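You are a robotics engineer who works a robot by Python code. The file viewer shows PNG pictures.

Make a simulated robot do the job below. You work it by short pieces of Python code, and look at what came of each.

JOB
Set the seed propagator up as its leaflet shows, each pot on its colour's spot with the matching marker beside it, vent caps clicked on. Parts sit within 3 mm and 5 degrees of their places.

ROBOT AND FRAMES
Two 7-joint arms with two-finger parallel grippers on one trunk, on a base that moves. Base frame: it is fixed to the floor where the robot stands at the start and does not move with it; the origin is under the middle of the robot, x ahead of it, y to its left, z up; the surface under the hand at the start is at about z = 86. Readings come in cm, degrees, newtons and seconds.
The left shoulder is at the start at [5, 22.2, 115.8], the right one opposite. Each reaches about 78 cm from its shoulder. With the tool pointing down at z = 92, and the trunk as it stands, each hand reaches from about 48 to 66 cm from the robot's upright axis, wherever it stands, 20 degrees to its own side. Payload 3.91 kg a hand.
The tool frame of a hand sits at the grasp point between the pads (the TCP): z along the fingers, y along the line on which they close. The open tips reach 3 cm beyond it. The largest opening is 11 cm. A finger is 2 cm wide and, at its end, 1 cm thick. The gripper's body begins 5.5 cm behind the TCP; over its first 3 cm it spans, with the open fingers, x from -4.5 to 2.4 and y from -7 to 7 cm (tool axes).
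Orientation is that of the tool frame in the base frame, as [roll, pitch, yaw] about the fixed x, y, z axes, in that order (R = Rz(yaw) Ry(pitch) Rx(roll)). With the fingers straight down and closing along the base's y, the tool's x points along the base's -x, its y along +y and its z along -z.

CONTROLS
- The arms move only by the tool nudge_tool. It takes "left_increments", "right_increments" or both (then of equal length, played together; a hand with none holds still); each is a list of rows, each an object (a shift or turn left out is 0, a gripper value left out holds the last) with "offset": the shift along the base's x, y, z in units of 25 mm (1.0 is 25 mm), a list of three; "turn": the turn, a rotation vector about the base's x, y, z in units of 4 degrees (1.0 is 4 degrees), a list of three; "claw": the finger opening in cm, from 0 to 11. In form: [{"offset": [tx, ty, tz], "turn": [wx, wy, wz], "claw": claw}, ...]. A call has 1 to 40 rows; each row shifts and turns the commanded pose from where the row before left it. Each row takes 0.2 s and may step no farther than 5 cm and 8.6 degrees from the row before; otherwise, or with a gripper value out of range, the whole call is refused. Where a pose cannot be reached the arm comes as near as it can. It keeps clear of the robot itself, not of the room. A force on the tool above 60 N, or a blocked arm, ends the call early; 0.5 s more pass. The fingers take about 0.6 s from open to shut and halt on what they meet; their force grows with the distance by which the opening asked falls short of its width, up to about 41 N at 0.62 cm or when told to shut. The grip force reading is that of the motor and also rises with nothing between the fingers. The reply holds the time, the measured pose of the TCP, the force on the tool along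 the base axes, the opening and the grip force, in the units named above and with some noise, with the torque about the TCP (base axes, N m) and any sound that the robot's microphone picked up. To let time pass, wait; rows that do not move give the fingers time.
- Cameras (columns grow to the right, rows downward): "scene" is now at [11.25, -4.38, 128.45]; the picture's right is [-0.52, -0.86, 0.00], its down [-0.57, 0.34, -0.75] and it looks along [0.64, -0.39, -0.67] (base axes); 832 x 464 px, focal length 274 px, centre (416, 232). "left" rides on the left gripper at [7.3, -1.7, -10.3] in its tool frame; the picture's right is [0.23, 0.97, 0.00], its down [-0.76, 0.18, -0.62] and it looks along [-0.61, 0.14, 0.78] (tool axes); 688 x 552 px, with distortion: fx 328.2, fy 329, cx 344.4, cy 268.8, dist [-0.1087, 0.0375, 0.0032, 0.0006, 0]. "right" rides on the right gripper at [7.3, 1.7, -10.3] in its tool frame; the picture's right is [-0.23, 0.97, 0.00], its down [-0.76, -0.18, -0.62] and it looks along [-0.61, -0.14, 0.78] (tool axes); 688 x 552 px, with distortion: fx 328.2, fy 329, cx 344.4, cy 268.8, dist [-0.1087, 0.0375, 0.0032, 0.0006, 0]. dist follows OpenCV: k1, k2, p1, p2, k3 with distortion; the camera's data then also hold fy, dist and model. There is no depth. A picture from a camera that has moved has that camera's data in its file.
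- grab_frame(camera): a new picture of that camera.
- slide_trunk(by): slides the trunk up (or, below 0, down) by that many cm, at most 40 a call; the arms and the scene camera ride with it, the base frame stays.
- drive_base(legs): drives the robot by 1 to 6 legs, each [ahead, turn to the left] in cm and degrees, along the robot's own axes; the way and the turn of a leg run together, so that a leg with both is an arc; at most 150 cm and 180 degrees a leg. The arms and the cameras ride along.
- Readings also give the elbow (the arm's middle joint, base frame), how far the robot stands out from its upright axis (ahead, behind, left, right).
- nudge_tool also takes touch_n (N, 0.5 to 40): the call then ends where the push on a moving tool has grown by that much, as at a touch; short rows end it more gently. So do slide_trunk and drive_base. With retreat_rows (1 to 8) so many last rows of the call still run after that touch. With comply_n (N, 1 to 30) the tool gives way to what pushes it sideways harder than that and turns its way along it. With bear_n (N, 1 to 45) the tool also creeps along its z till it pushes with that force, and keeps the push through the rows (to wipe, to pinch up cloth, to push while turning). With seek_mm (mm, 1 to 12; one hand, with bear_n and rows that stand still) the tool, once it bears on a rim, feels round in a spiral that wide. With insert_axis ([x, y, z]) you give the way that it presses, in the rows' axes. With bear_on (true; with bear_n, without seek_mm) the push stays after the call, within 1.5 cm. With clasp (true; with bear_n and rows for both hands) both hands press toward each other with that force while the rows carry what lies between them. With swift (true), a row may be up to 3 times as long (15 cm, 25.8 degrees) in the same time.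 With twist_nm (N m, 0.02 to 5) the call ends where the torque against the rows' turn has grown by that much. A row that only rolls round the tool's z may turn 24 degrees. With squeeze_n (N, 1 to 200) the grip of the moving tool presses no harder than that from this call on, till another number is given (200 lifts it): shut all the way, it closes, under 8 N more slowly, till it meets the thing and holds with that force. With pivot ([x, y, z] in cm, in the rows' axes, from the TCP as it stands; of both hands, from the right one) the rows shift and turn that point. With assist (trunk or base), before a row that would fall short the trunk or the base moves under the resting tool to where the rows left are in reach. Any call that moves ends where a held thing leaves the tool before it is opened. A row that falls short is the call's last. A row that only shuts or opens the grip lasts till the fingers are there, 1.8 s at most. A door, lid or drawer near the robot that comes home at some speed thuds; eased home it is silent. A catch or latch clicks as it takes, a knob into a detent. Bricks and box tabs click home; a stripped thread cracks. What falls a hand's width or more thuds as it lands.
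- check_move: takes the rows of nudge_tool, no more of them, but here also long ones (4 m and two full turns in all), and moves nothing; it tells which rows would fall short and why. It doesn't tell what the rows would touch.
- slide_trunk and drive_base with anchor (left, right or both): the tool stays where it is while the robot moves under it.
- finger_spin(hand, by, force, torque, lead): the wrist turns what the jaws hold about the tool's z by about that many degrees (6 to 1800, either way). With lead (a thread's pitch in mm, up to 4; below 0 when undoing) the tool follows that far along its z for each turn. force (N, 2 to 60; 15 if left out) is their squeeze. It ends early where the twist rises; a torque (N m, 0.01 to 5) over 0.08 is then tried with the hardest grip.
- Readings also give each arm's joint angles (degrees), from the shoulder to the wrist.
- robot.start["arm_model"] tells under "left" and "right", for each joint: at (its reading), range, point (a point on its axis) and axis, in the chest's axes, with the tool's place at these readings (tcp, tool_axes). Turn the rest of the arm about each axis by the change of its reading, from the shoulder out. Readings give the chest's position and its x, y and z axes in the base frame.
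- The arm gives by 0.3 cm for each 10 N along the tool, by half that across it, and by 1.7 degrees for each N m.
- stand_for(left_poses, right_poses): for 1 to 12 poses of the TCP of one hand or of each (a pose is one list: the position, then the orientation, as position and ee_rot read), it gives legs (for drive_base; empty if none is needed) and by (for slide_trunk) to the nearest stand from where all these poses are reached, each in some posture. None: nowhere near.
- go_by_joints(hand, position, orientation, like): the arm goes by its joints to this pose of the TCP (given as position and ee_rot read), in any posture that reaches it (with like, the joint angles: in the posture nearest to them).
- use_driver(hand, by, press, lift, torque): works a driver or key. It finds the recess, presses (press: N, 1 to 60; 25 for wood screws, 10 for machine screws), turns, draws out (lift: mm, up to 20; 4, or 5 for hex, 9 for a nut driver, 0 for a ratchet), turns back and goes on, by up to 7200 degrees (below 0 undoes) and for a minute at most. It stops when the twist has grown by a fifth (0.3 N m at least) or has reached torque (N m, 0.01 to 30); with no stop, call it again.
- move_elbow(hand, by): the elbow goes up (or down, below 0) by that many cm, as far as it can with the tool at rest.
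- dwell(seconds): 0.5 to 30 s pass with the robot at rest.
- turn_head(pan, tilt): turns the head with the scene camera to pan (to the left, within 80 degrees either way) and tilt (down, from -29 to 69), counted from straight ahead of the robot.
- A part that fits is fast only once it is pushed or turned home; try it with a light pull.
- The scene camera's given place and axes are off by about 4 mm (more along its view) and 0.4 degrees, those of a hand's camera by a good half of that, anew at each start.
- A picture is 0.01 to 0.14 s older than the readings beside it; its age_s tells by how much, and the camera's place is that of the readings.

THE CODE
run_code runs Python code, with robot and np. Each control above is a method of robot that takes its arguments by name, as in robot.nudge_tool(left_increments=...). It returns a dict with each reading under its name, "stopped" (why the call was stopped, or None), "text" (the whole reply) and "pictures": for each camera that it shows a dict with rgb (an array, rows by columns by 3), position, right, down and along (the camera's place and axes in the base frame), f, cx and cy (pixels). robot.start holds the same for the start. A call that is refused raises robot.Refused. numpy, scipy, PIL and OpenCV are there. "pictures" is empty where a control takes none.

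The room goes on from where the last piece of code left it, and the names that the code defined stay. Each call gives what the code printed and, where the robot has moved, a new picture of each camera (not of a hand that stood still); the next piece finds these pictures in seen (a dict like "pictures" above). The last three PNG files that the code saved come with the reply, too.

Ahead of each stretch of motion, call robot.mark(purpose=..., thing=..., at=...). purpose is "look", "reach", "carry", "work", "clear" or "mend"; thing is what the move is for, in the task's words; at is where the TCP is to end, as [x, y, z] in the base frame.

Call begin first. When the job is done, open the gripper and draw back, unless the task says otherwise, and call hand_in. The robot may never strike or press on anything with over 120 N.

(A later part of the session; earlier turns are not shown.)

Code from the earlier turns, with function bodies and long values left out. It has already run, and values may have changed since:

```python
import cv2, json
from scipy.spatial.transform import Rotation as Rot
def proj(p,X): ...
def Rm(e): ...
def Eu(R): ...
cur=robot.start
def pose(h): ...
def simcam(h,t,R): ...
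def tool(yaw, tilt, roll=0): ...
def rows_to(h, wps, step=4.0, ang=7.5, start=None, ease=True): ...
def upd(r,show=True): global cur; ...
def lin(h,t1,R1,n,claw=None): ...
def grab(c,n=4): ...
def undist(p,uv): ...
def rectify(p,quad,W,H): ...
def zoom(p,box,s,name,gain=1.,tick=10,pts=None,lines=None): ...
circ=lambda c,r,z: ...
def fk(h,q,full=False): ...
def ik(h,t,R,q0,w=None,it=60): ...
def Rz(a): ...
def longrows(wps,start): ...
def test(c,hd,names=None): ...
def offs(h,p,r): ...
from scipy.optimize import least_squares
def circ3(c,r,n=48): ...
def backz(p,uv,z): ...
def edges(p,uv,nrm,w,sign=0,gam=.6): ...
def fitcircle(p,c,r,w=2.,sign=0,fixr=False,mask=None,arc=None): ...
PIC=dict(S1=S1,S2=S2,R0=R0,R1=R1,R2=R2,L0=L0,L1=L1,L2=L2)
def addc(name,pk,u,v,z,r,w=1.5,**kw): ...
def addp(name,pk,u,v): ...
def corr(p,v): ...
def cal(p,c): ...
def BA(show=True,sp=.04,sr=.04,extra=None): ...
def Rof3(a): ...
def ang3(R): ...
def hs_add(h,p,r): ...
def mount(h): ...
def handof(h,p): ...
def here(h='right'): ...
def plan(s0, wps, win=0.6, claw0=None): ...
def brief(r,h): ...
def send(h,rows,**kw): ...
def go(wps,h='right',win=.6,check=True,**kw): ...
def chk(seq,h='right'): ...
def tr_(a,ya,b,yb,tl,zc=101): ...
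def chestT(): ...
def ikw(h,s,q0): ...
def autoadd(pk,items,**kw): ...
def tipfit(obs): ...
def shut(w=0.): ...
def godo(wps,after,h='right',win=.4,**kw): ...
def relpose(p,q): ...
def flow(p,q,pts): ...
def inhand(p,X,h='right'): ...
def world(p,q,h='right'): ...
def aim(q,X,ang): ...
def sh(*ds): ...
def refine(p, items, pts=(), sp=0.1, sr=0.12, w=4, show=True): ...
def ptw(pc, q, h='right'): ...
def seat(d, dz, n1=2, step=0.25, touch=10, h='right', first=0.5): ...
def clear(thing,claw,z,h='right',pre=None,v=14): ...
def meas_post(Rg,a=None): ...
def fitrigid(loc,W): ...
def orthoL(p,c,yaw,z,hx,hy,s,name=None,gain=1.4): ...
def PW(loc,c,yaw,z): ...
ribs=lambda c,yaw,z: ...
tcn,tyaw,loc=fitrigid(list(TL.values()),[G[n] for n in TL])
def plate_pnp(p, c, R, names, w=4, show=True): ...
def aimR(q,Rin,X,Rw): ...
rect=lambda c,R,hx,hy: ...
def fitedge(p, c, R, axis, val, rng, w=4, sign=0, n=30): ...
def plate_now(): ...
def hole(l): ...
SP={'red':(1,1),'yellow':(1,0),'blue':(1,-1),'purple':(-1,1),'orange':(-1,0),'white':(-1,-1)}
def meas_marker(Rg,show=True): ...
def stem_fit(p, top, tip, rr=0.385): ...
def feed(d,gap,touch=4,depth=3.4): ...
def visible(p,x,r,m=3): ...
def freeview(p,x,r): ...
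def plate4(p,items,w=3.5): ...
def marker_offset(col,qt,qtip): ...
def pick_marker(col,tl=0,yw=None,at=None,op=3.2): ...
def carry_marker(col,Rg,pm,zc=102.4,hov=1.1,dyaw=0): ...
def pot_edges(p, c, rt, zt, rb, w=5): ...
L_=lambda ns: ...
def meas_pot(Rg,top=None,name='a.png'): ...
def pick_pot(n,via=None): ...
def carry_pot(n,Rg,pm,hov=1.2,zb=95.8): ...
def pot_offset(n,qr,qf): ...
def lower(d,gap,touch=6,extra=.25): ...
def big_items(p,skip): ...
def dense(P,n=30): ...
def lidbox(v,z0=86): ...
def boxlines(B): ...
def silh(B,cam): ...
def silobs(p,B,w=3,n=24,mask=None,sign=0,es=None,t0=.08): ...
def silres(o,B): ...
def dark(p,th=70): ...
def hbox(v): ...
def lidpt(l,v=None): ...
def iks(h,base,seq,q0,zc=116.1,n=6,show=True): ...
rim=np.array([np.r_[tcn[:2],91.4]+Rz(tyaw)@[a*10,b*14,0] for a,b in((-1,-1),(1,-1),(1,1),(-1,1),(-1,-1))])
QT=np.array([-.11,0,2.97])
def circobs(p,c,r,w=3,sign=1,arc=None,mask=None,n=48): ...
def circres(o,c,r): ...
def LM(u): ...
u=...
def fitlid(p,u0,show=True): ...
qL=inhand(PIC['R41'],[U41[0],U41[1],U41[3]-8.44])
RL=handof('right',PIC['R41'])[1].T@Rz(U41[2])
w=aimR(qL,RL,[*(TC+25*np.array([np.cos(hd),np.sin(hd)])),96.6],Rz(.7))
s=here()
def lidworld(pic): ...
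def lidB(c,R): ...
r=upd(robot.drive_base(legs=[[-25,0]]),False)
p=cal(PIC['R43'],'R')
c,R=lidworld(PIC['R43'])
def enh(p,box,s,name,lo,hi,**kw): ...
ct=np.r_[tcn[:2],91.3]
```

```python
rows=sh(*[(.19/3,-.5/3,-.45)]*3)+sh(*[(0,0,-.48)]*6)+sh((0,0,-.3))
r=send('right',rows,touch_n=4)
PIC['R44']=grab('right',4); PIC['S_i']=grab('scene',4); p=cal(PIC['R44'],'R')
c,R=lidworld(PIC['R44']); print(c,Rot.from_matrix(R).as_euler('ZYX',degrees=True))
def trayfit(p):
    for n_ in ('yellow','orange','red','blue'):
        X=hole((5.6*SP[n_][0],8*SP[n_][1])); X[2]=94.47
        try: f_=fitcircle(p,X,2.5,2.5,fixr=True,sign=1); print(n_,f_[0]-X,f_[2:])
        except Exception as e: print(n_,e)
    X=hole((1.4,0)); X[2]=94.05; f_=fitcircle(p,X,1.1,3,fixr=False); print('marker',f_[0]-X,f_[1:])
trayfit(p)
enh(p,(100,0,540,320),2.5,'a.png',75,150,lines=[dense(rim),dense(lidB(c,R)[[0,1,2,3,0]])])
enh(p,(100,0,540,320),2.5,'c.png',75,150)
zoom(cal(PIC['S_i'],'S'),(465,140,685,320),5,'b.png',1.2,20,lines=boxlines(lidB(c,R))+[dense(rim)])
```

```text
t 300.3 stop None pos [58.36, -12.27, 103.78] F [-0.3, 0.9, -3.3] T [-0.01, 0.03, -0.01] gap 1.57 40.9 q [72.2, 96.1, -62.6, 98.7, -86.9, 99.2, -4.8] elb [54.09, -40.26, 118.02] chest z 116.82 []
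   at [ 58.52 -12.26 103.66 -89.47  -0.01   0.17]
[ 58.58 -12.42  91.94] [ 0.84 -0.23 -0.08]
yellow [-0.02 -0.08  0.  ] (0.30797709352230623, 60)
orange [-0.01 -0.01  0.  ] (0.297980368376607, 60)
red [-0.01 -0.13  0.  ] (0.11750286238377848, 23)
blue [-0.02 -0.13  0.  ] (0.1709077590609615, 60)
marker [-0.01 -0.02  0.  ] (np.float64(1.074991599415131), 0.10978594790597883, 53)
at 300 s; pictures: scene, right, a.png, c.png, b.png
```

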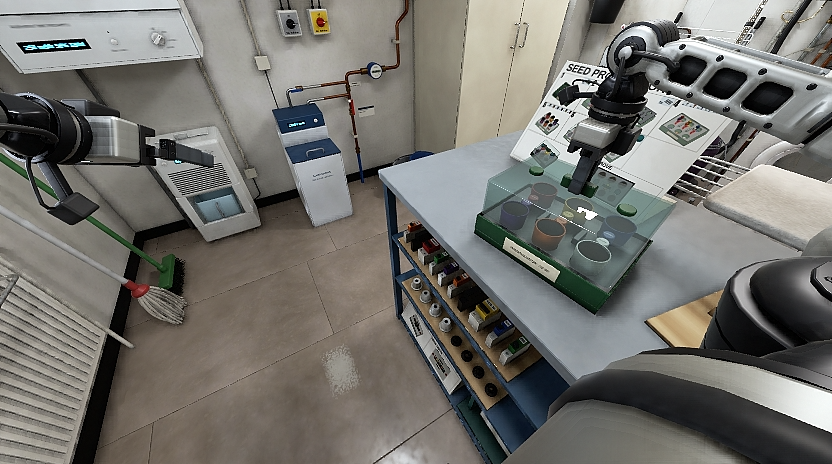

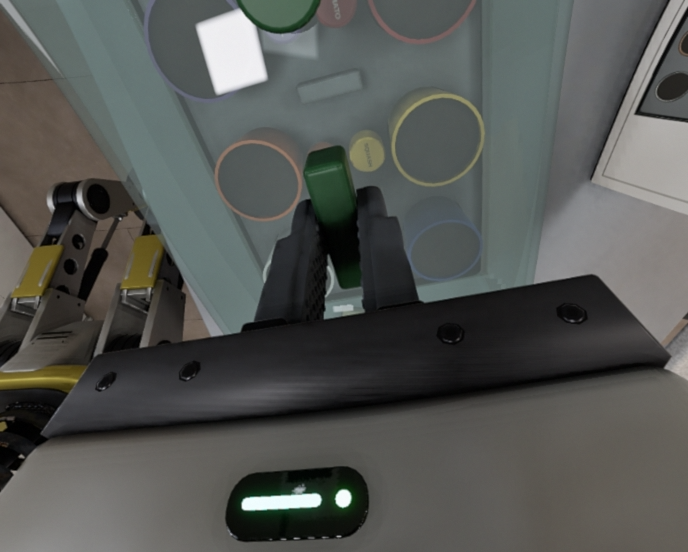

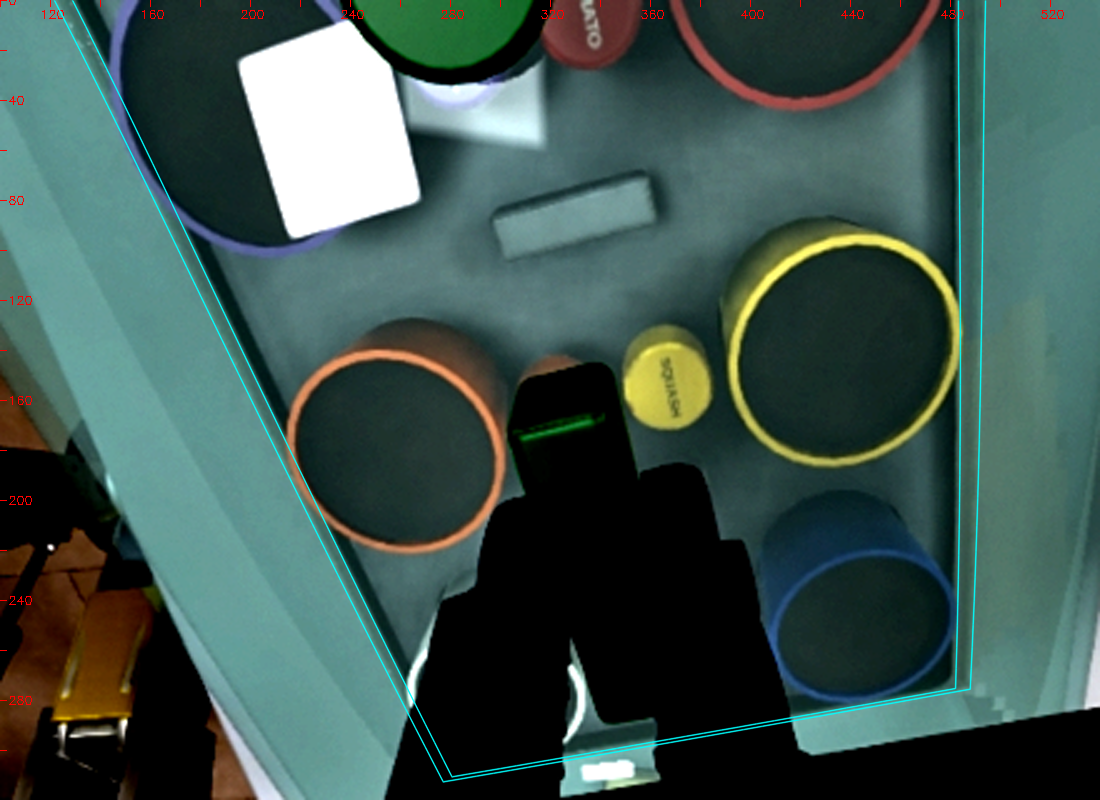

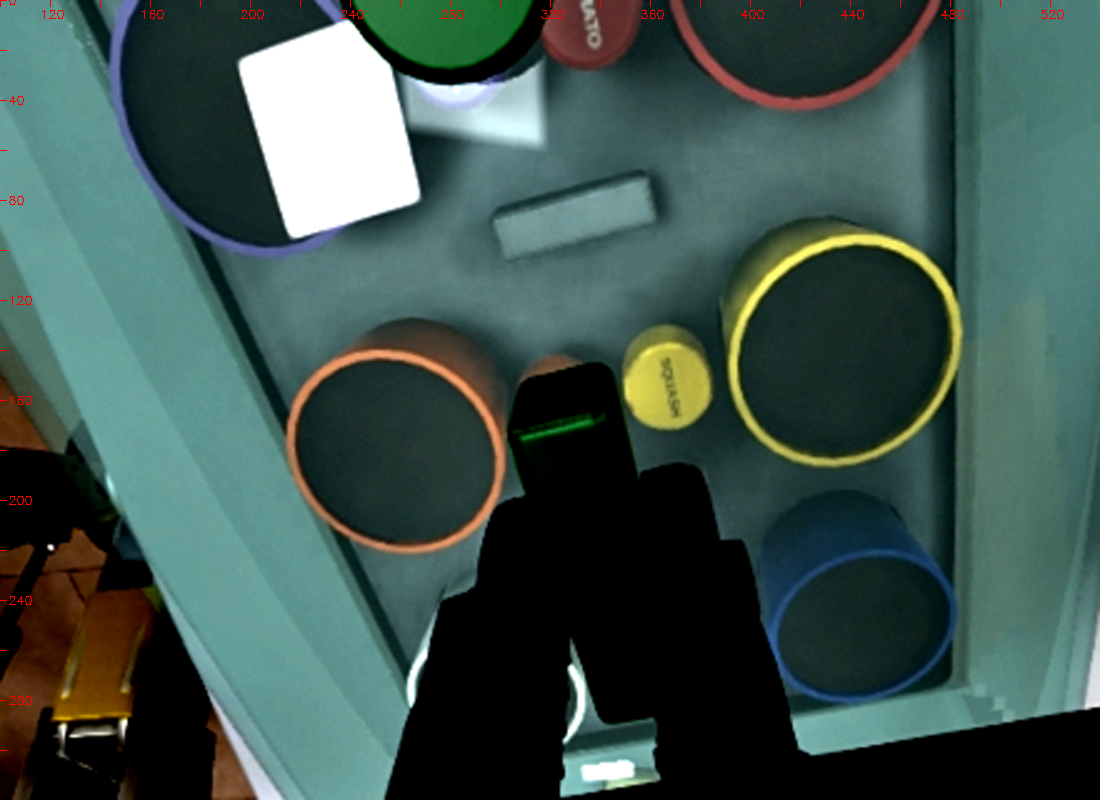

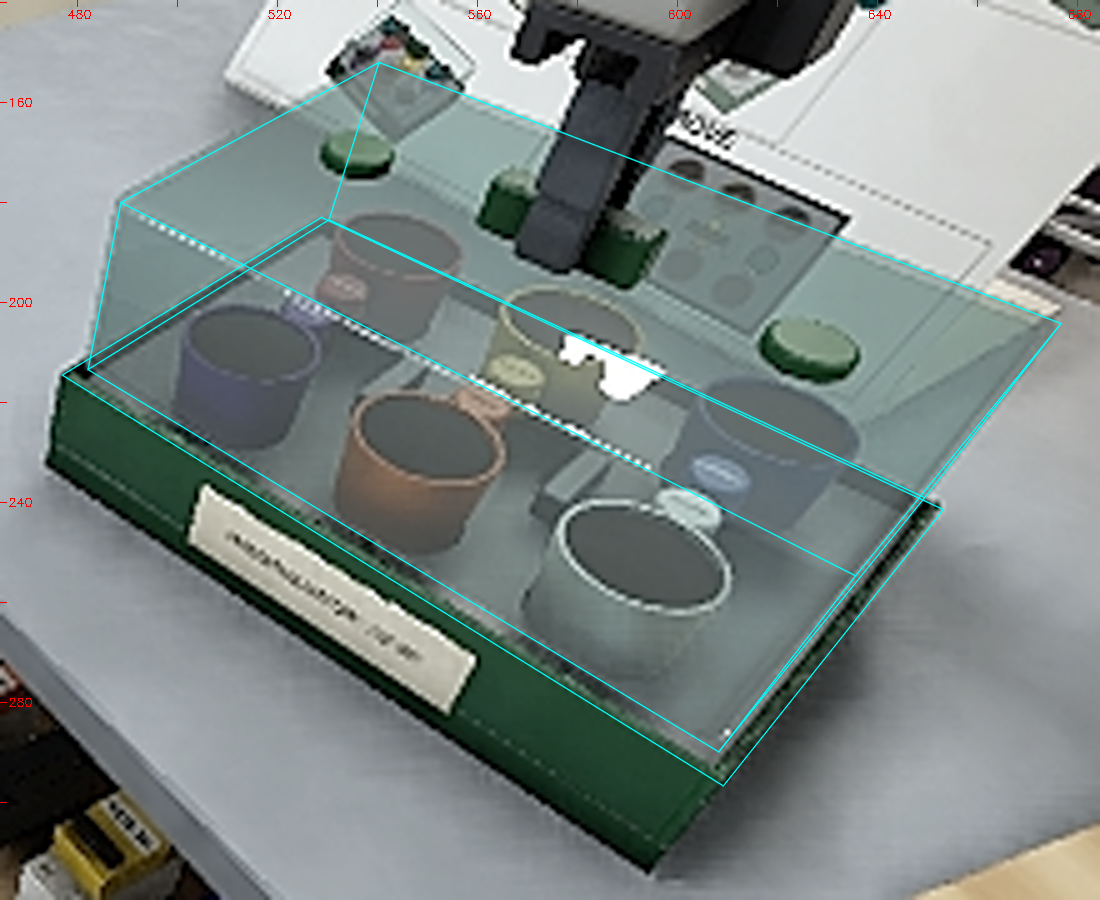

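```python
r=seat((.06,.04),1.7,n1=1,step=.2,touch=8,first=.25)
PIC['R45']=grab('right',4); PIC['S_j']=grab('scene',4); p=cal(PIC['R45'],'R')
c,R=lidworld(PIC['R45']); print(c,Rot.from_matrix(R).as_euler('ZYX',degrees=True)); trayfit(p)
U45=fitlid(p,np.r_[(c+R@[0,0,8.44])[:2],.8,c[2]+8.44,u[4:]])
zoom(cal(PIC['S_j'],'S'),(465,140,685,320),5,'b.png',1.2,20,lines=boxlines(lidbox([58.64,-12.37,.75,18.56,26.5,8.44],90.57)))
```

```text
t 302.3 stop None pos [58.49, -12.23, 102.43] F [0.5, -0.9, 3.8] T [-0.07, 0.25, 0.02] gap 1.57 40.7 q [70.7, 96.6, -64.1, 98.7, -86.9, 96.2, -5.3] elb [54.19, -40.61, 118.06] chest z 116.81 []
   at [ 58.75 -12.18 102.41 -89.37  -0.15   0.  ]
[ 58.77 -12.31  90.69] [ 0.94 -0.06  0.07]
yellow [ 0.09 -0.01  0.  ] (0.3842512731172967, 52)
orange [0.06 0.03 0.  ] (0.30642414810349633, 51)
red [ 0.06 -0.05  0.  ] (0.14546654030160558, 23)
blue [ 0.09 -0.11  0.  ] (0.20405049906992434, 56)
marker [0.05 0.03 0.  ] (np.float64(1.08434480282696), 0.14022753113439523, 49)
[ 58.77 -12.31   0.75  99.13] 0.20326646097879864 [24, 21, 38, 5]
at 302 s; pictures: scene, right, b.png
```

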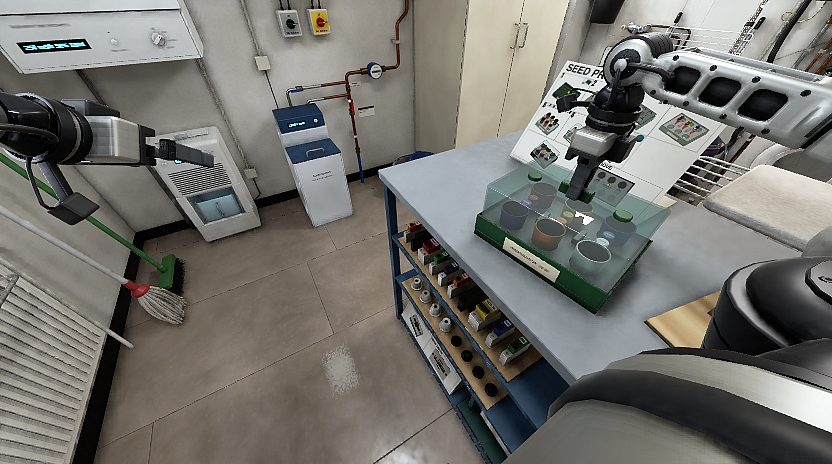

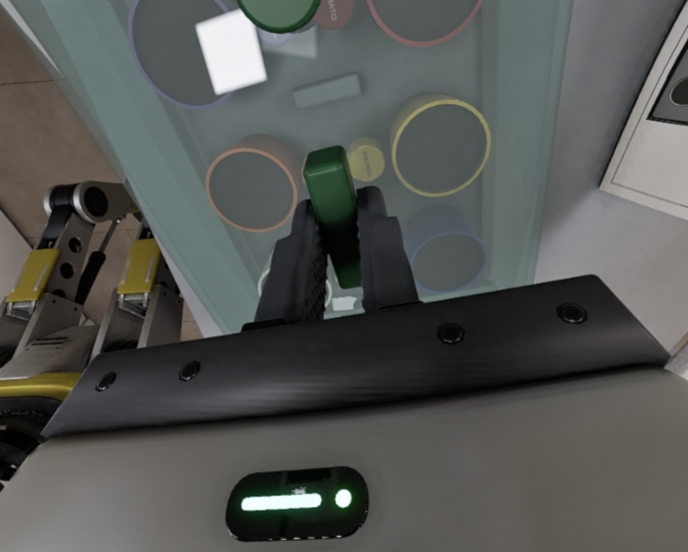

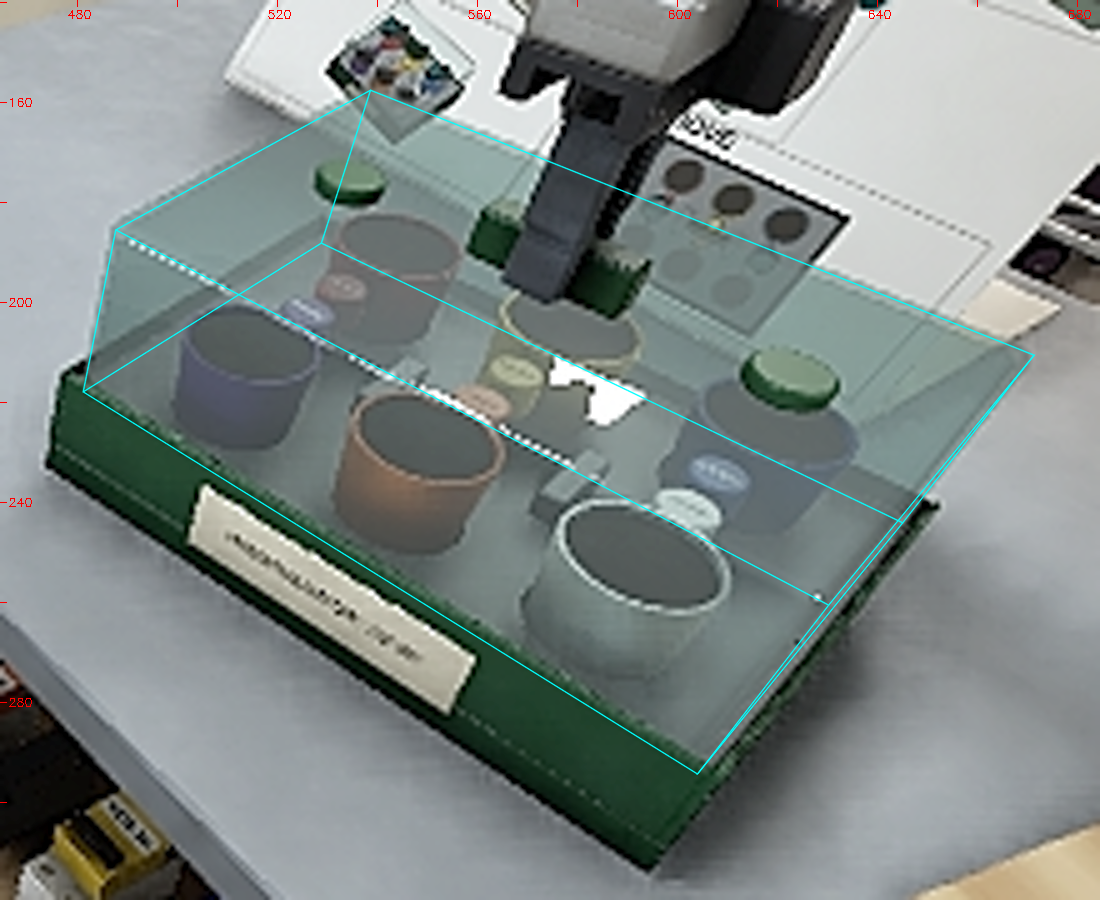

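```python
r=clear('lid',5.8,106)
PIC['R46']=grab('right',4); PIC['S_k']=grab('scene',4)
p=cal(PIC['R32'],'R')
zoom(p,(0,0,150,100),6,'a.png',1.3,10); zoom(p,(190,165,285,255),9,'b.png',1.3,10)
zoom(cal(PIC['S_b'],'S'),(670,215,735,290),10,'c.png',1.3,10)
```

```text
t 304.4 stop None pos [58.31, -12.17, 105.46] F [-0.4, 0.8, 0.1] T [0.02, 0.0, 0.01] gap 5.72 0.0 q [72.8, 95.1, -59.6, 97.6, -86.7, 102.8, -4.8] elb [54.17, -39.96, 117.78] chest z 116.79 []
   at [ 58.44 -12.09 105.55 -89.52  -0.06   0.02]
at 304 s; pictures: scene, right, a.png, b.png, c.png
```

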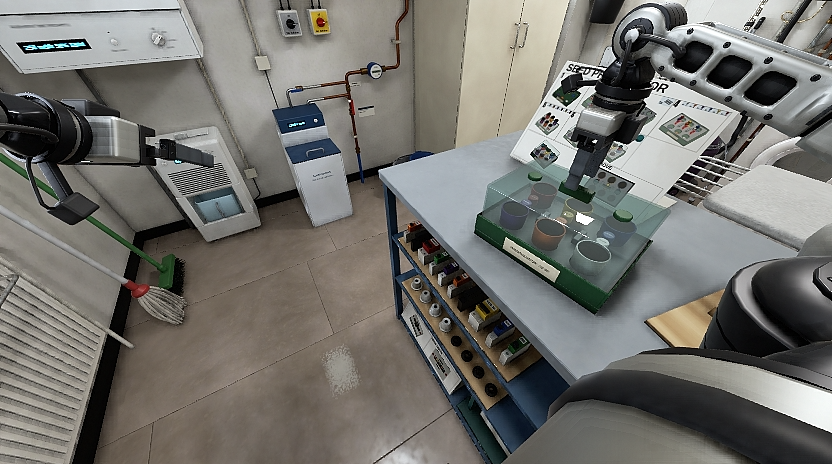

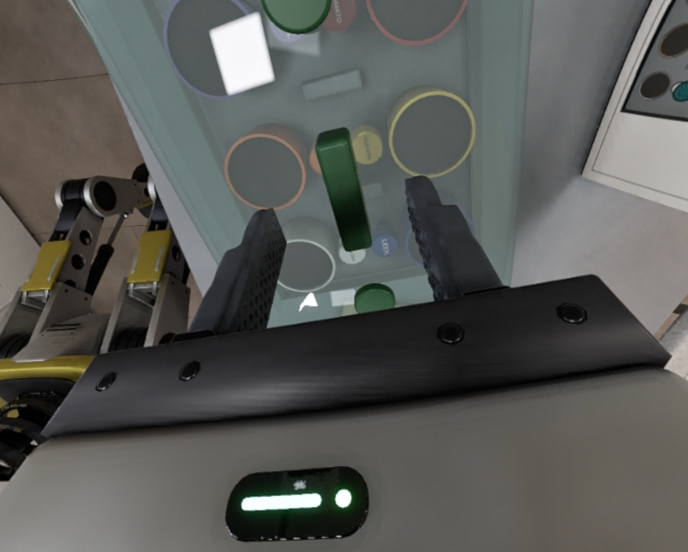

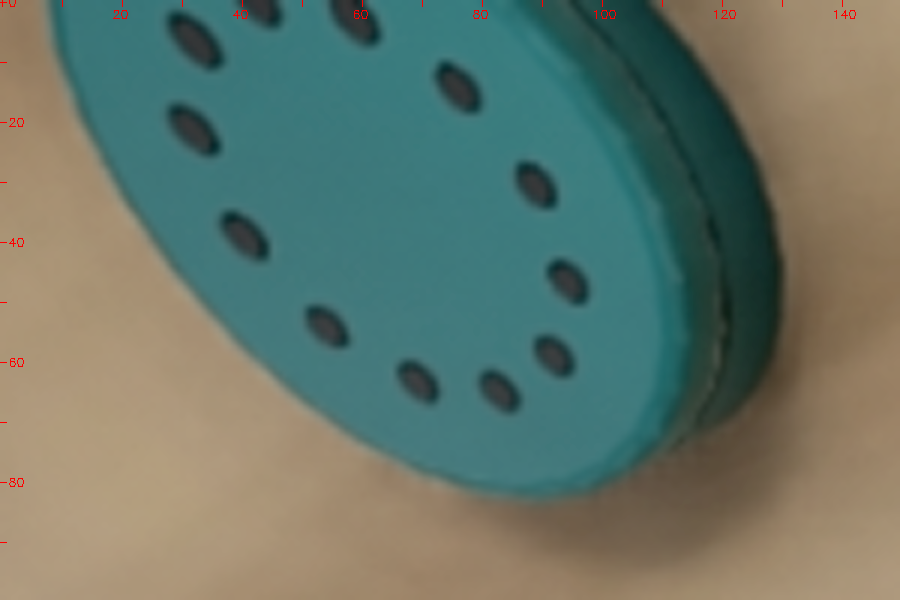

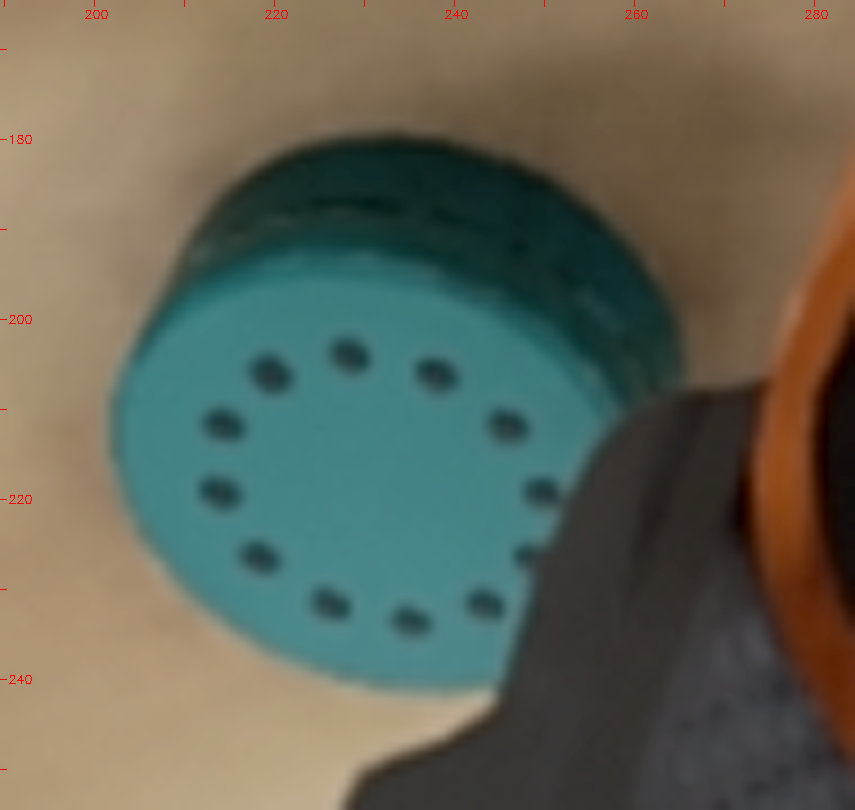

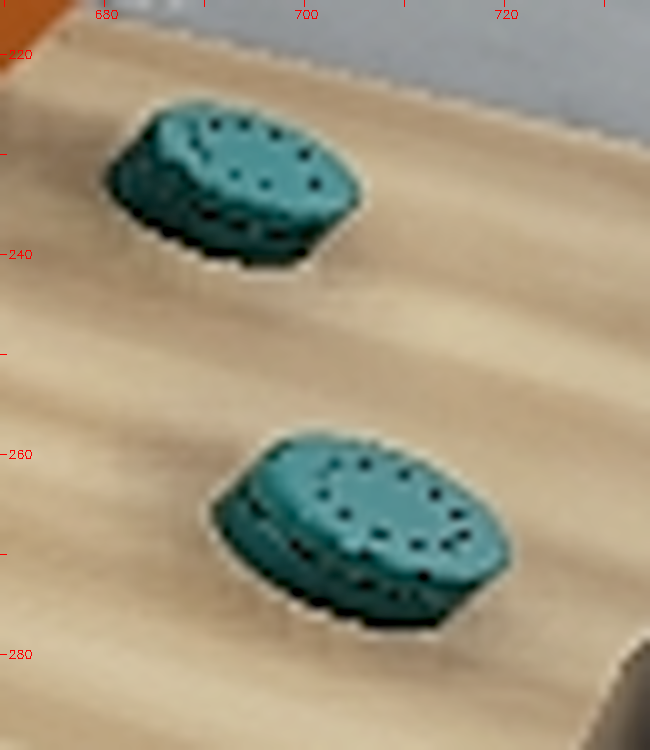

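```python
def cylobs(p,c,r,h,w=3,mask=None,sign=0):
    d=p['position']-c; a=np.degrees(np.arctan2(d[1],d[0]))
    return [(0,circobs(p,c,r,w,sign,arc=(a,70),mask=mask)),(1,circobs(p,c+[0,0,h],r,w,sign,arc=(a+180,85),mask=mask))]
v=np.array([56.8,-79.4,67.15,-82.7,1.8,1.5])
for w in (5,3,1.5):
    O=[]
    for k,cn in (('R32','R'),('R17','R'),('R2','R'),('S_b','S')):
        p=cal(PIC[k],cn)
        for i in (0,1):
            c=np.r_[v[2*i:2*i+2],86.6]
            if (c-p['position'])@p['along']<5: continue
            uv=proj(p,c[None])[0]
            if not(0<uv[0]<p['rgb'].shape[1] and 0<uv[1]<(300 if cn=='R' else 464)): continue
            mk=(lambda E:~((E[:,0]>243)&(E[:,1]>204)&(E[:,0]<300))) if k=='R32' else None
            O+=[(k,i,t,o) for t,o in cylobs(p,c,v[4],v[5],w,mk)]
    f=lambda v:np.concatenate([circres(o,np.r_[v[2*i:2*i+2],86.6+t*v[5]],v[4]) for k,i,t,o in O])
    s=least_squares(f,v,loss='cauchy',f_scale=.6); v=s.x; print(v,np.median(abs(s.fun)))
print([(k,i,t,len(o[1]),round(float(np.median(circres(o,np.r_[v[2*i:2*i+2],86.6+t*v[5]],v[4]))),2)) for k,i,t,o in O if len(o[1])])
CAP=v.copy(); p=cal(PIC['R32'],'R')
zoom(p,(0,0,300,260),3.5,'a.png',1.3,20,lines=[circ3(np.r_[v[2*i:2*i+2],86.6+t*v[5]],v[4]) for i in(0,1) for t in (0,1)])
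VN=[np.array([58.7,-12.35,99.5])+Rz(.75)@[0,s_*8.5,0] for s_ in (1,-1)]; print(VN)
q0=cur['right_joint angles']
for hd in (48,55,62):
    print('heading',hd, np.array([1.85,-37.73])+(Rz(hd)@[5,-22.2,0])[:2])
    iks('right',(1.85,-37.73,hd),[(v[0],v[1],95,-70,0),(v[0],v[1],89.8,-70,0),(v[0],v[1],105,-60,0),(*VN[0][:2],105,-25,0),(*VN[0][:2],102.2,-25,0),(v[2],v[3],100,-50,8),(v[2]-.3,v[3]+.3,89.8,-50,8),(v[2],v[3],105,-50,8),(*VN[1][:2],102.2,-25,8)],q0,zc=116.5)
```

```text
[ 56.71 -79.25  67.15 -82.59   1.83   1.48] 0.4417434442683972
[ 56.71 -79.25  67.15 -82.58   1.83   1.48] 0.41401753056137225
[ 56.71 -79.25  67.15 -82.58   1.83   1.48] 0.38670876421188116
[('R32', 0, 0, 13, -0.33), ('R32', 0, 1, 17, 0.11), ('R32', 1, 0, 18, 0.22), ('R32', 1, 1, 17, 0.03), ('R17', 1, 0, 18, -0.26), ('R17', 1, 1, 23, 0.14), ('R2', 0, 0, 19, 0.39), ('R2', 0, 1, 23, 0.15), ('R2', 1, 0, 18, 0.41), ('R2', 1, 1, 16, -0.1), ('S_b', 0, 0, 18, 0.47), ('S_b', 0, 1, 18, -0.15), ('S_b', 1, 0, 19, 0.58), ('S_b', 1, 1, 19, -0.46)]
[array([58.59, -3.85, 99.5 ]), array([ 58.81, -20.85,  99.5 ])]
heading 48 [ 21.69 -48.87]
   [ 56.7 -79.3  95.  -70.    0. ] q [  78.  129.  -94.   83.  -81.   77. -109.] err 0.00/0.00 elb [ 29. -78. 120.]
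   [ 56.7 -79.3  89.8 -70.    0. ] q [  82.  127. -104.   82.  -81.   70. -109.] err 0.00/0.00 elb [ 30. -78. 118.]
   [ 56.7 -79.3 105.  -60.    0. ] q [  72.  131.  -76.   82.  -78.   92. -120.] err 0.00/0.00 elb [ 28. -77. 123.]
   [ 58.6  -3.9 105.  -25.    0. ] q [  95.    2.  -69.   11. -109.   99.  -99.] err 0.01/0.01 elb [ 41. -26. 120.]
   [ 58.6  -3.9 102.2 -25.    0. ] q [  91.    6.  -69.   19. -109.   98.  -95.] err 0.01/0.01 elb [ 43. -28. 118.]
   [ 67.2 -82.6 100.  -50.    8. ] q [  65.  112.  -79.   54.  -81.   79. -139.] err 0.01/0.01 elb [ 37. -74. 121.]
   [ 66.9 -82.3  89.8 -50.    8. ] q [  71.  107. -104.   53.  -71.   63. -139.] err 0.01/0.01 elb [ 39. -73. 118.]
   [ 67.2 -82.6 105.  -50.    8. ] q [  61.  112.  -67.   51.  -85.   87. -140.] err 0.00/0.01 elb [ 38. -74. 122.]
   [ 58.8 -20.8 102.2 -25.    8. ] q [  78.   47.  -63.   86. -108.  109.  -74.] err 0.00/0.01 elb [ 51. -47. 113.]
heading 55 [ 22.9  -46.37]
   [ 56.7 -79.3  95.  -70.    0. ] q [  82.  138.  -97.   81.  -82.   79. -114.] err 0.01/0.01 elb [ 29. -76. 119.]
   [ 56.7 -79.3  89.8 -70.    0. ] q [  87.  136. -106.   79.  -84.   73. -114.] err 0.00/0.00 elb [ 29. -76. 117.]
   [ 56.7 -79.3 105.  -60.    0. ] q [  73.  140.  -80.   79.  -77.   91. -125.] err 0.00/0.00 elb [ 28. -75. 123.]
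   [ 58.6  -3.9 105.  -25.    0. ] q [  89.   24.  -65.   43. -109.  106.  -84.] err 0.01/0.01 elb [ 48. -30. 117.]
   [ 58.6  -3.9 102.2 -25.    0. ] q [  86.   25.  -66.   45. -109.  103.  -84.] err 0.00/0.01 elb [ 48. -30. 115.]
   [ 67.2 -82.6 100.  -50.    8. ] q [  69.  119.  -88.   51.  -76.   78. -144.] err 0.00/0.00 elb [ 38. -72. 121.]
   [ 66.9 -82.3  89.8 -50.    8. ] q [  82.  116. -111.   50.  -73.   64. -143.] err 0.01/0.01 elb [ 39. -71. 117.]
   [ 67.2 -82.6 105.  -50.    8. ] q [  63.  120.  -77.   48.  -77.   84. -145.] err 0.01/0.01 elb [ 38. -71. 123.]
   [ 58.8 -20.8 102.2 -25.    8. ] q [  73.   59.  -59.   94. -106.  110.  -72.] err 0.00/0.01 elb [ 53. -47. 113.]
heading 62 [ 23.8  -43.74]
   [ 56.7 -79.3  95.  -70.    0. ] q [  66.  143. -107.   77.  -62.   66. -124.] err 0.00/0.00 elb [ 31. -71. 125.]
   [ 56.7 -79.3  89.8 -70.    0. ] q [  72.  140. -115.   75.  -64.   60. -123.] err 0.00/0.00 elb [ 32. -72. 122.]
   [ 56.7 -79.3 105.  -60.    0. ] q [  35.  144. -107.   75.  -27.   64. -151.] err 0.00/0.00 elb [ 34. -65. 135.]
   [ 58.6  -3.9 105.  -25.    0. ] q [-56. 138.  45.  70. -60.  75. -77.] err 2.68/2.68 elb [ 50. -35. 128.]
   [ 58.6  -3.9 102.2 -25.    0. ] q [-56. 138.  40.  73. -58.  69. -77.] err 3.05/3.05 elb [ 50. -35. 128.]
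   [ 67.2 -82.6 100.  -50.    8. ] q [ -62.   59.  113.   45. -139.  102. -157.] err 0.01/0.01 elb [ 41. -67. 111.]
   [ 66.9 -82.3  89.8 -50.    8. ] q [ -49.   53.   97.   45. -140.   91. -156.] err 0.00/0.00 elb [ 40. -66. 106.]
   [ 67.2 -82.6 105.  -50.    8. ] q [ -63.   65.  129.   42. -153.  109. -162.] err 0.00/0.01 elb [ 43. -66. 112.]
   [ 58.8 -20.8 102.2 -25.    8. ] q [-63. 107.  65. 100. -90.  93. -68.] err 0.01/2.34 elb [ 53. -48. 121.]
at 304 s; pictures: a.png
```

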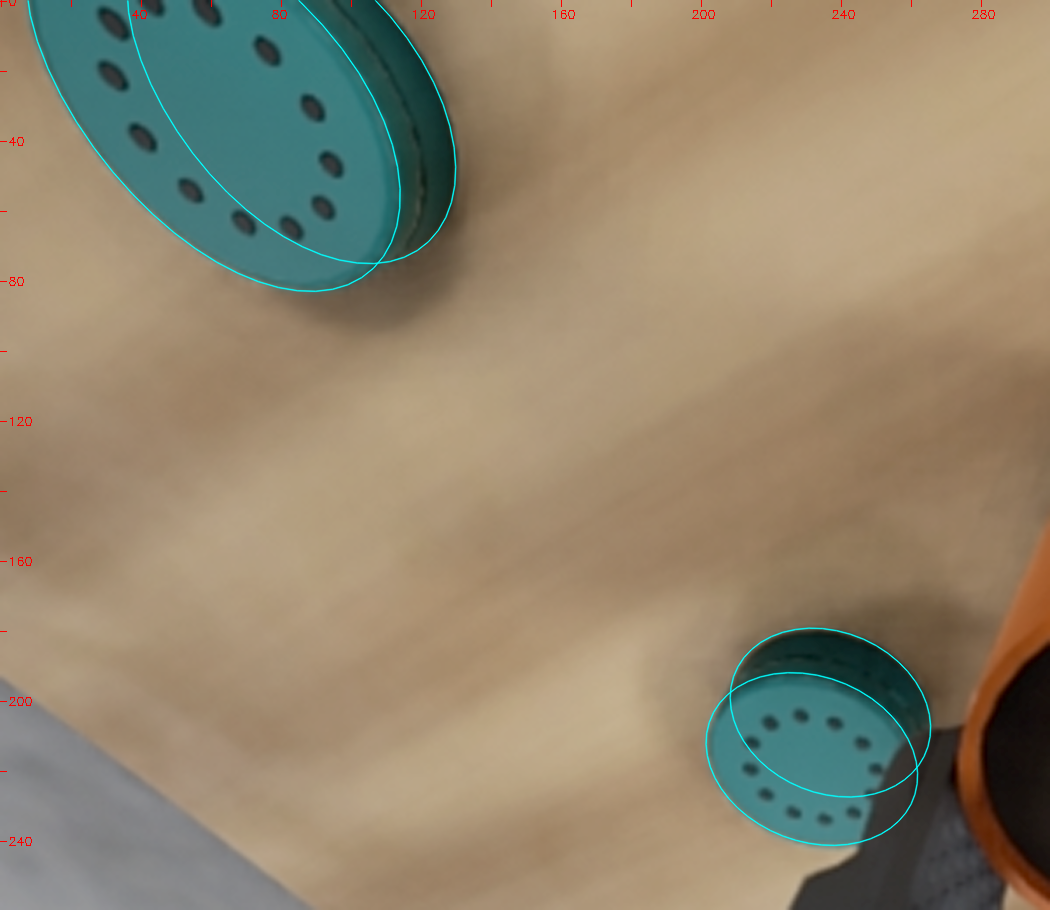

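```python
robot.mark(purpose='reach',thing='vent cap',at=[56.7,-79.2,89.9])
r=upd(robot.drive_base(legs=[[0,-29]]),False); print(r['stopped'],r['robot x, y, heading'],r['right_position'])
assert r['stopped'] is None
w=aim(QT,[CAP[0],CAP[1],89.6],(-80,0))
print(chk([(w[0],w[1],97,-80,0),aim(QT,[CAP[0],CAP[1],86.9],(-80,0)),(w[0],w[1],105,-70,0),(*VN[0][:2],105.5,-15,0),(*VN[0][:2],102,-15,0),(*VN[0][:2],105.5,-15,0),(CAP[2],CAP[3],104,-60,0),(CAP[2],CAP[3],89.8,-60,0),(CAP[2],CAP[3],104,-60,0),(*VN[1][:2],105.5,-15,0),(*VN[1][:2],102,-15,0)]))
r=go([((w[0],w[1],97,-80,0),20,5.8),(w,9,5.8)],win=.6,squeeze_n=200)
PIC['R47']=grab('right',3)
def meas_cap(pic,c0,z0=86.6,show=True,name='a.png',mask=None):
    p=cal(pic,'R'); c=np.r_[c0[:2],z0]
    for w in (6,3,1.5):
        O=cylobs(p,c,CAP[4],CAP[5],w,mask)
        s=least_squares(lambda v:np.concatenate([circres(o,np.r_[v,z0+t*CAP[5]],CAP[4]) for t,o in O]),c[:2],loss='cauchy',f_scale=.6); c[:2]=s.x
    print('cap',c,np.median(abs(s.fun)),[len(o[1]) for t,o in O])
    zoom(p,(230,80,460,300),4,name,1.3,20,lines=[circ3(c,CAP[4]),circ3(c+[0,0,CAP[5]],CAP[4])]); return c
cc=meas_cap(PIC['R47'],CAP[:2]); print(world(PIC['R47'],QT))
```

```text
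None [1.93, -37.65, 53.3] [63.64, -42.66, 105.37]
every row is in reach
t 309.9 stop None pos [56.68, -79.29, 92.59] F [0.6, 0.0, -0.4] T [-0.01, 0.01, -0.02] gap 5.72 0.0 q [85.2, 136.5, -99.4, 81.4, -84.5, 77.7, -102.5] elb [28.4, -76.06, 117.42] chest z 116.17 []
   at [ 56.74 -79.3   92.61 -79.96   0.09   0.27]
cap [ 56.6  -79.44  86.6 ] 0.2107202325076417 [18, 22]
[ 56.78 -79.41  89.64]
at 310 s; pictures: scene, right, left, a.png
```

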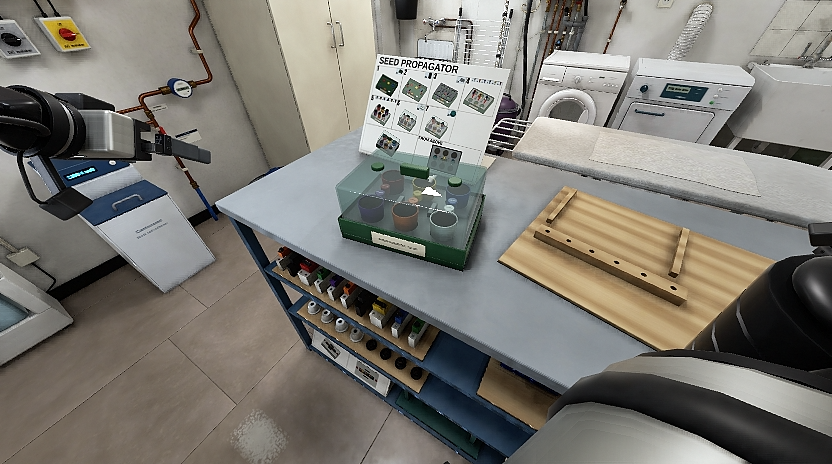

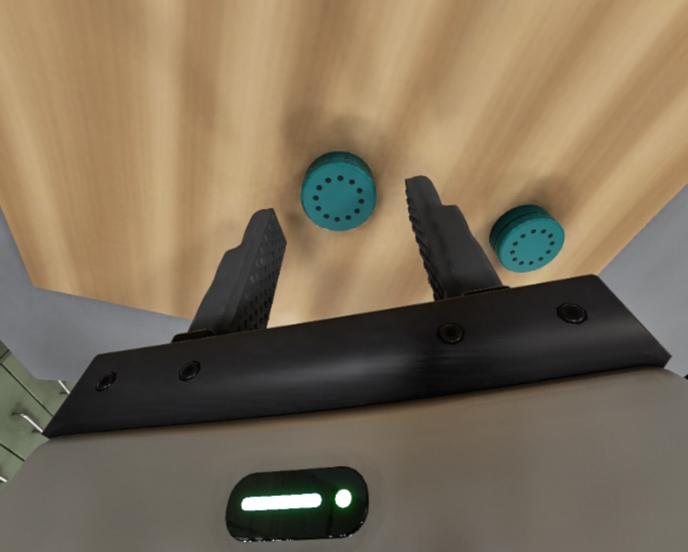

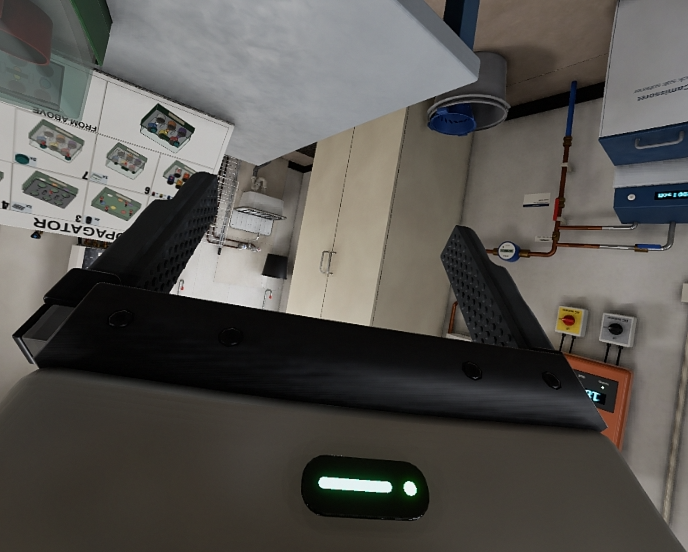

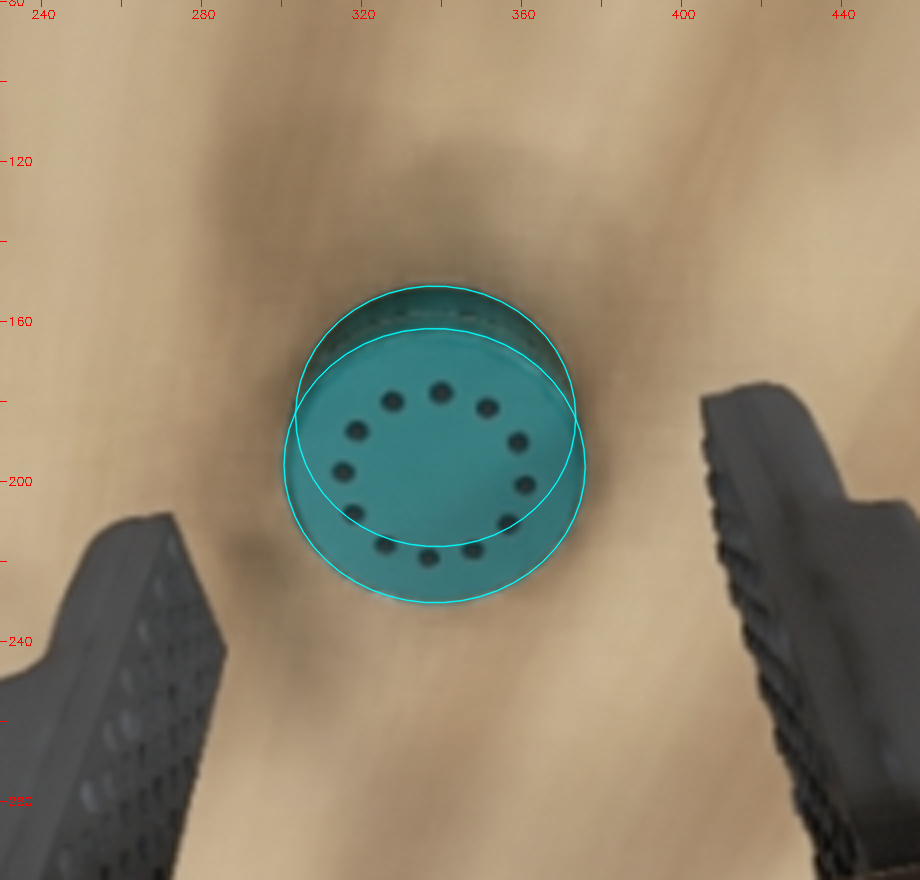

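```python
def grip_cap(pic,cc):
    t=world(pic,QT); d=np.r_[cc[:2],86.93]-t
    rows=sh(*[(d[0]/2,d[1]/2,-.5)]*2)+sh(*[(0,0,(d[2]+1.2)/3)]*3)+sh((0,0,-.2))
    r=send('right',rows,touch_n=6); assert r['stopped'] is None
    r=send('right',shut(),squeeze_n=30); return r
r=grip_cap(PIC['R47'],cc)
PIC['R48']=grab('right',4); print(world(PIC['R48'],QT))
zoom(cal(PIC['R48'],'R'),(260,130,420,290),6,'a.png',1.4,10,lines=[circ3(cc,CAP[4]),circ3(cc+[0,0,CAP[5]],CAP[4])])
```

```text
t 311.4 stop None pos [56.38, -79.19, 89.82] F [-0.6, -0.6, -0.3] T [-0.02, -0.01, 0.04] gap 5.72 0.1 q [87.9, 136.2, -103.9, 81.0, -86.0, 74.9, -102.5] elb [28.48, -75.95, 116.33] chest z 115.89 []
   at [ 56.6  -79.07  89.88 -79.97   0.06   0.2 ]
t 312.4 stop None pos [56.42, -79.1, 89.82] F [-0.7, -0.7, -0.3] T [0.02, -0.01, 0.0] gap 3.55 23.9 q [87.8, 136.3, -103.8, 81.2, -86.0, 74.9, -102.3] elb [28.48, -75.95, 116.33] chest z 115.89 []
   at [ 56.41 -79.14  89.97 -80.05   0.01   0.21]
[ 56.44 -79.25  87.  ]
at 312 s; pictures: scene, right, a.png
```

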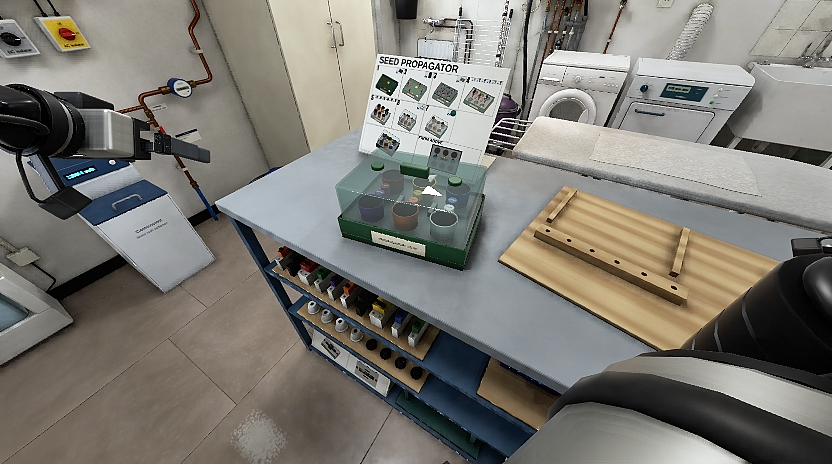

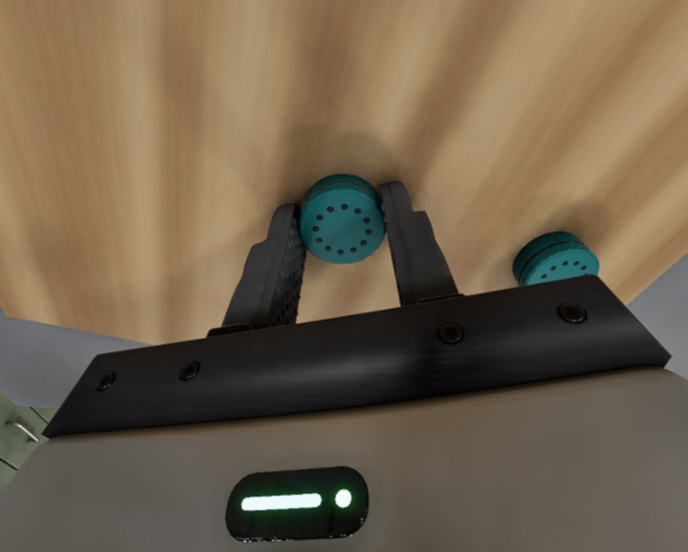

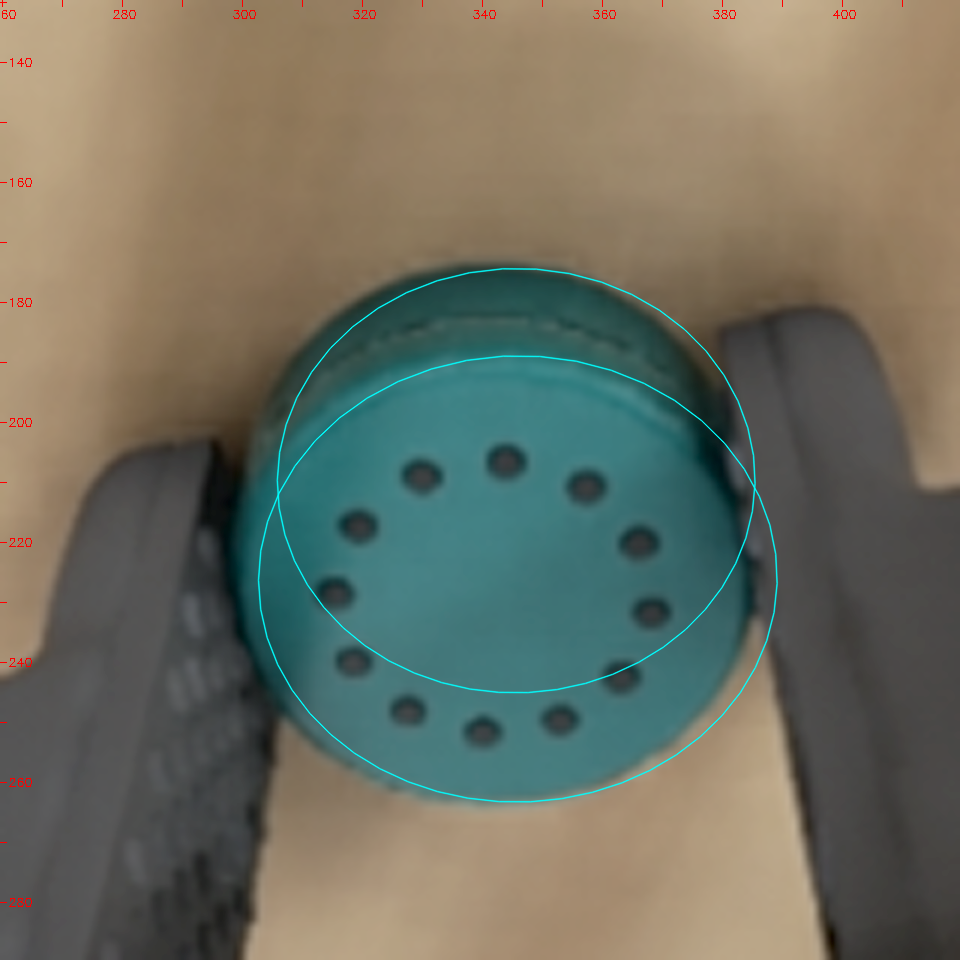

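```python
from scipy import ndimage as ndi
def dots(p,c,rad=1.5):
    m=np.zeros(p['rgb'].shape[:2],np.uint8); cv2.fillPoly(m,[proj(p,circ3(c,rad)).round().astype(np.int32)],1)
    g=p['rgb'][...,1].astype(float); bg=cv2.medianBlur(p['rgb'][...,1].copy(),21).astype(float); D=np.clip((bg-g)/np.maximum(bg,1),0,1)*m
    lab,n=ndi.label(D>.22); out=[]
    for i in range(1,n+1):
        k=lab==i
        if 6<k.sum()<120:
            k=ndi.binary_dilation(k); y,x=ndi.center_of_mass(np.clip(D-.08,0,1)*k); out.append((x,y))
    return np.array(out)
def ringfit(p,c,rr=None,free=(0,1),show=True):
    uv=dots(p,c); c=np.array(c,float); X=backz(p,uv,c[2]); m=X.mean(0); a=np.arctan2(X[:,1]-m[1],X[:,0]-m[0])
    ph=np.angle(np.exp(12j*a).sum())/12; k=np.round((a-ph)/(np.pi/6))
    def model(v):
        A=v[4]+k*np.pi/6; return v[:3]+v[3]*np.c_[np.cos(A),np.sin(A),0*A]@Rot.from_rotvec([v[5],v[6],0],degrees=True).as_matrix().T
    v0=np.r_[m[:2],c[2],rr or 1.15,ph,0,0]; idx=sorted(set(list(free)+[4]+([3] if rr is None else [])))
    def f(x): v=v0.copy(); v[idx]=x; return (proj(p,model(v))-uv).ravel()
    s=least_squares(f,v0[idx],loss='soft_l1',f_scale=.3); v=v0.copy(); v[idx]=s.x
    if show: print('ring',np.round(v,3),len(uv),round(float(np.std(s.fun)),3))
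    return v
np.set_printoptions(precision=3)
v47=ringfit(cal(PIC['R47'],'R'),cc+[0,0,CAP[5]]); RR=v47[3]
ringfit(cal(PIC['R47'],'R'),cc+[0,0,CAP[5]],RR,(0,1,2,5,6))
p=cal(PIC['R48'],'R'); v48=ringfit(p,[56.45,-79.4,88.08],RR,(0,1,2)); ringfit(p,[56.45,-79.4,88.08],RR,(0,1,2,5,6)); v48b=ringfit(p,[56.45,-79.4,88.08],RR)
c48=meas_cap(PIC['R48'],[56.45,-79.4],mask=lambda E:abs(E[:,0]-341)<36)
print(inhand(PIC['R48'],v48[:3]),inhand(PIC['R48'],v48b[:3]),inhand(PIC['R48'],c48+[0,0,CAP[5]]))
```

```text
ring [ 56.598 -79.496  88.078   1.112  -0.134   0.      0.   ] 12 0.061
ring [ 56.599 -79.486  88.1     1.112  -0.134   0.37   -0.102] 12 0.056
ring [ 56.433 -79.42   88.187   1.112  -0.13    0.      0.   ] 12 0.09
ring [ 56.434 -79.405  88.212   1.112  -0.131   0.464   0.195] 12 0.077
ring [ 56.43  -79.484  88.08    1.112  -0.131   0.      0.   ] 12 0.181
cap [ 56.443 -79.405  86.6  ] 0.5099171116540212 [16, 16]
[-0.276 -0.027  1.784] [-0.339 -0.042  1.891] [-0.263 -0.016  1.892]
at 312 s; pictures: a.png
```

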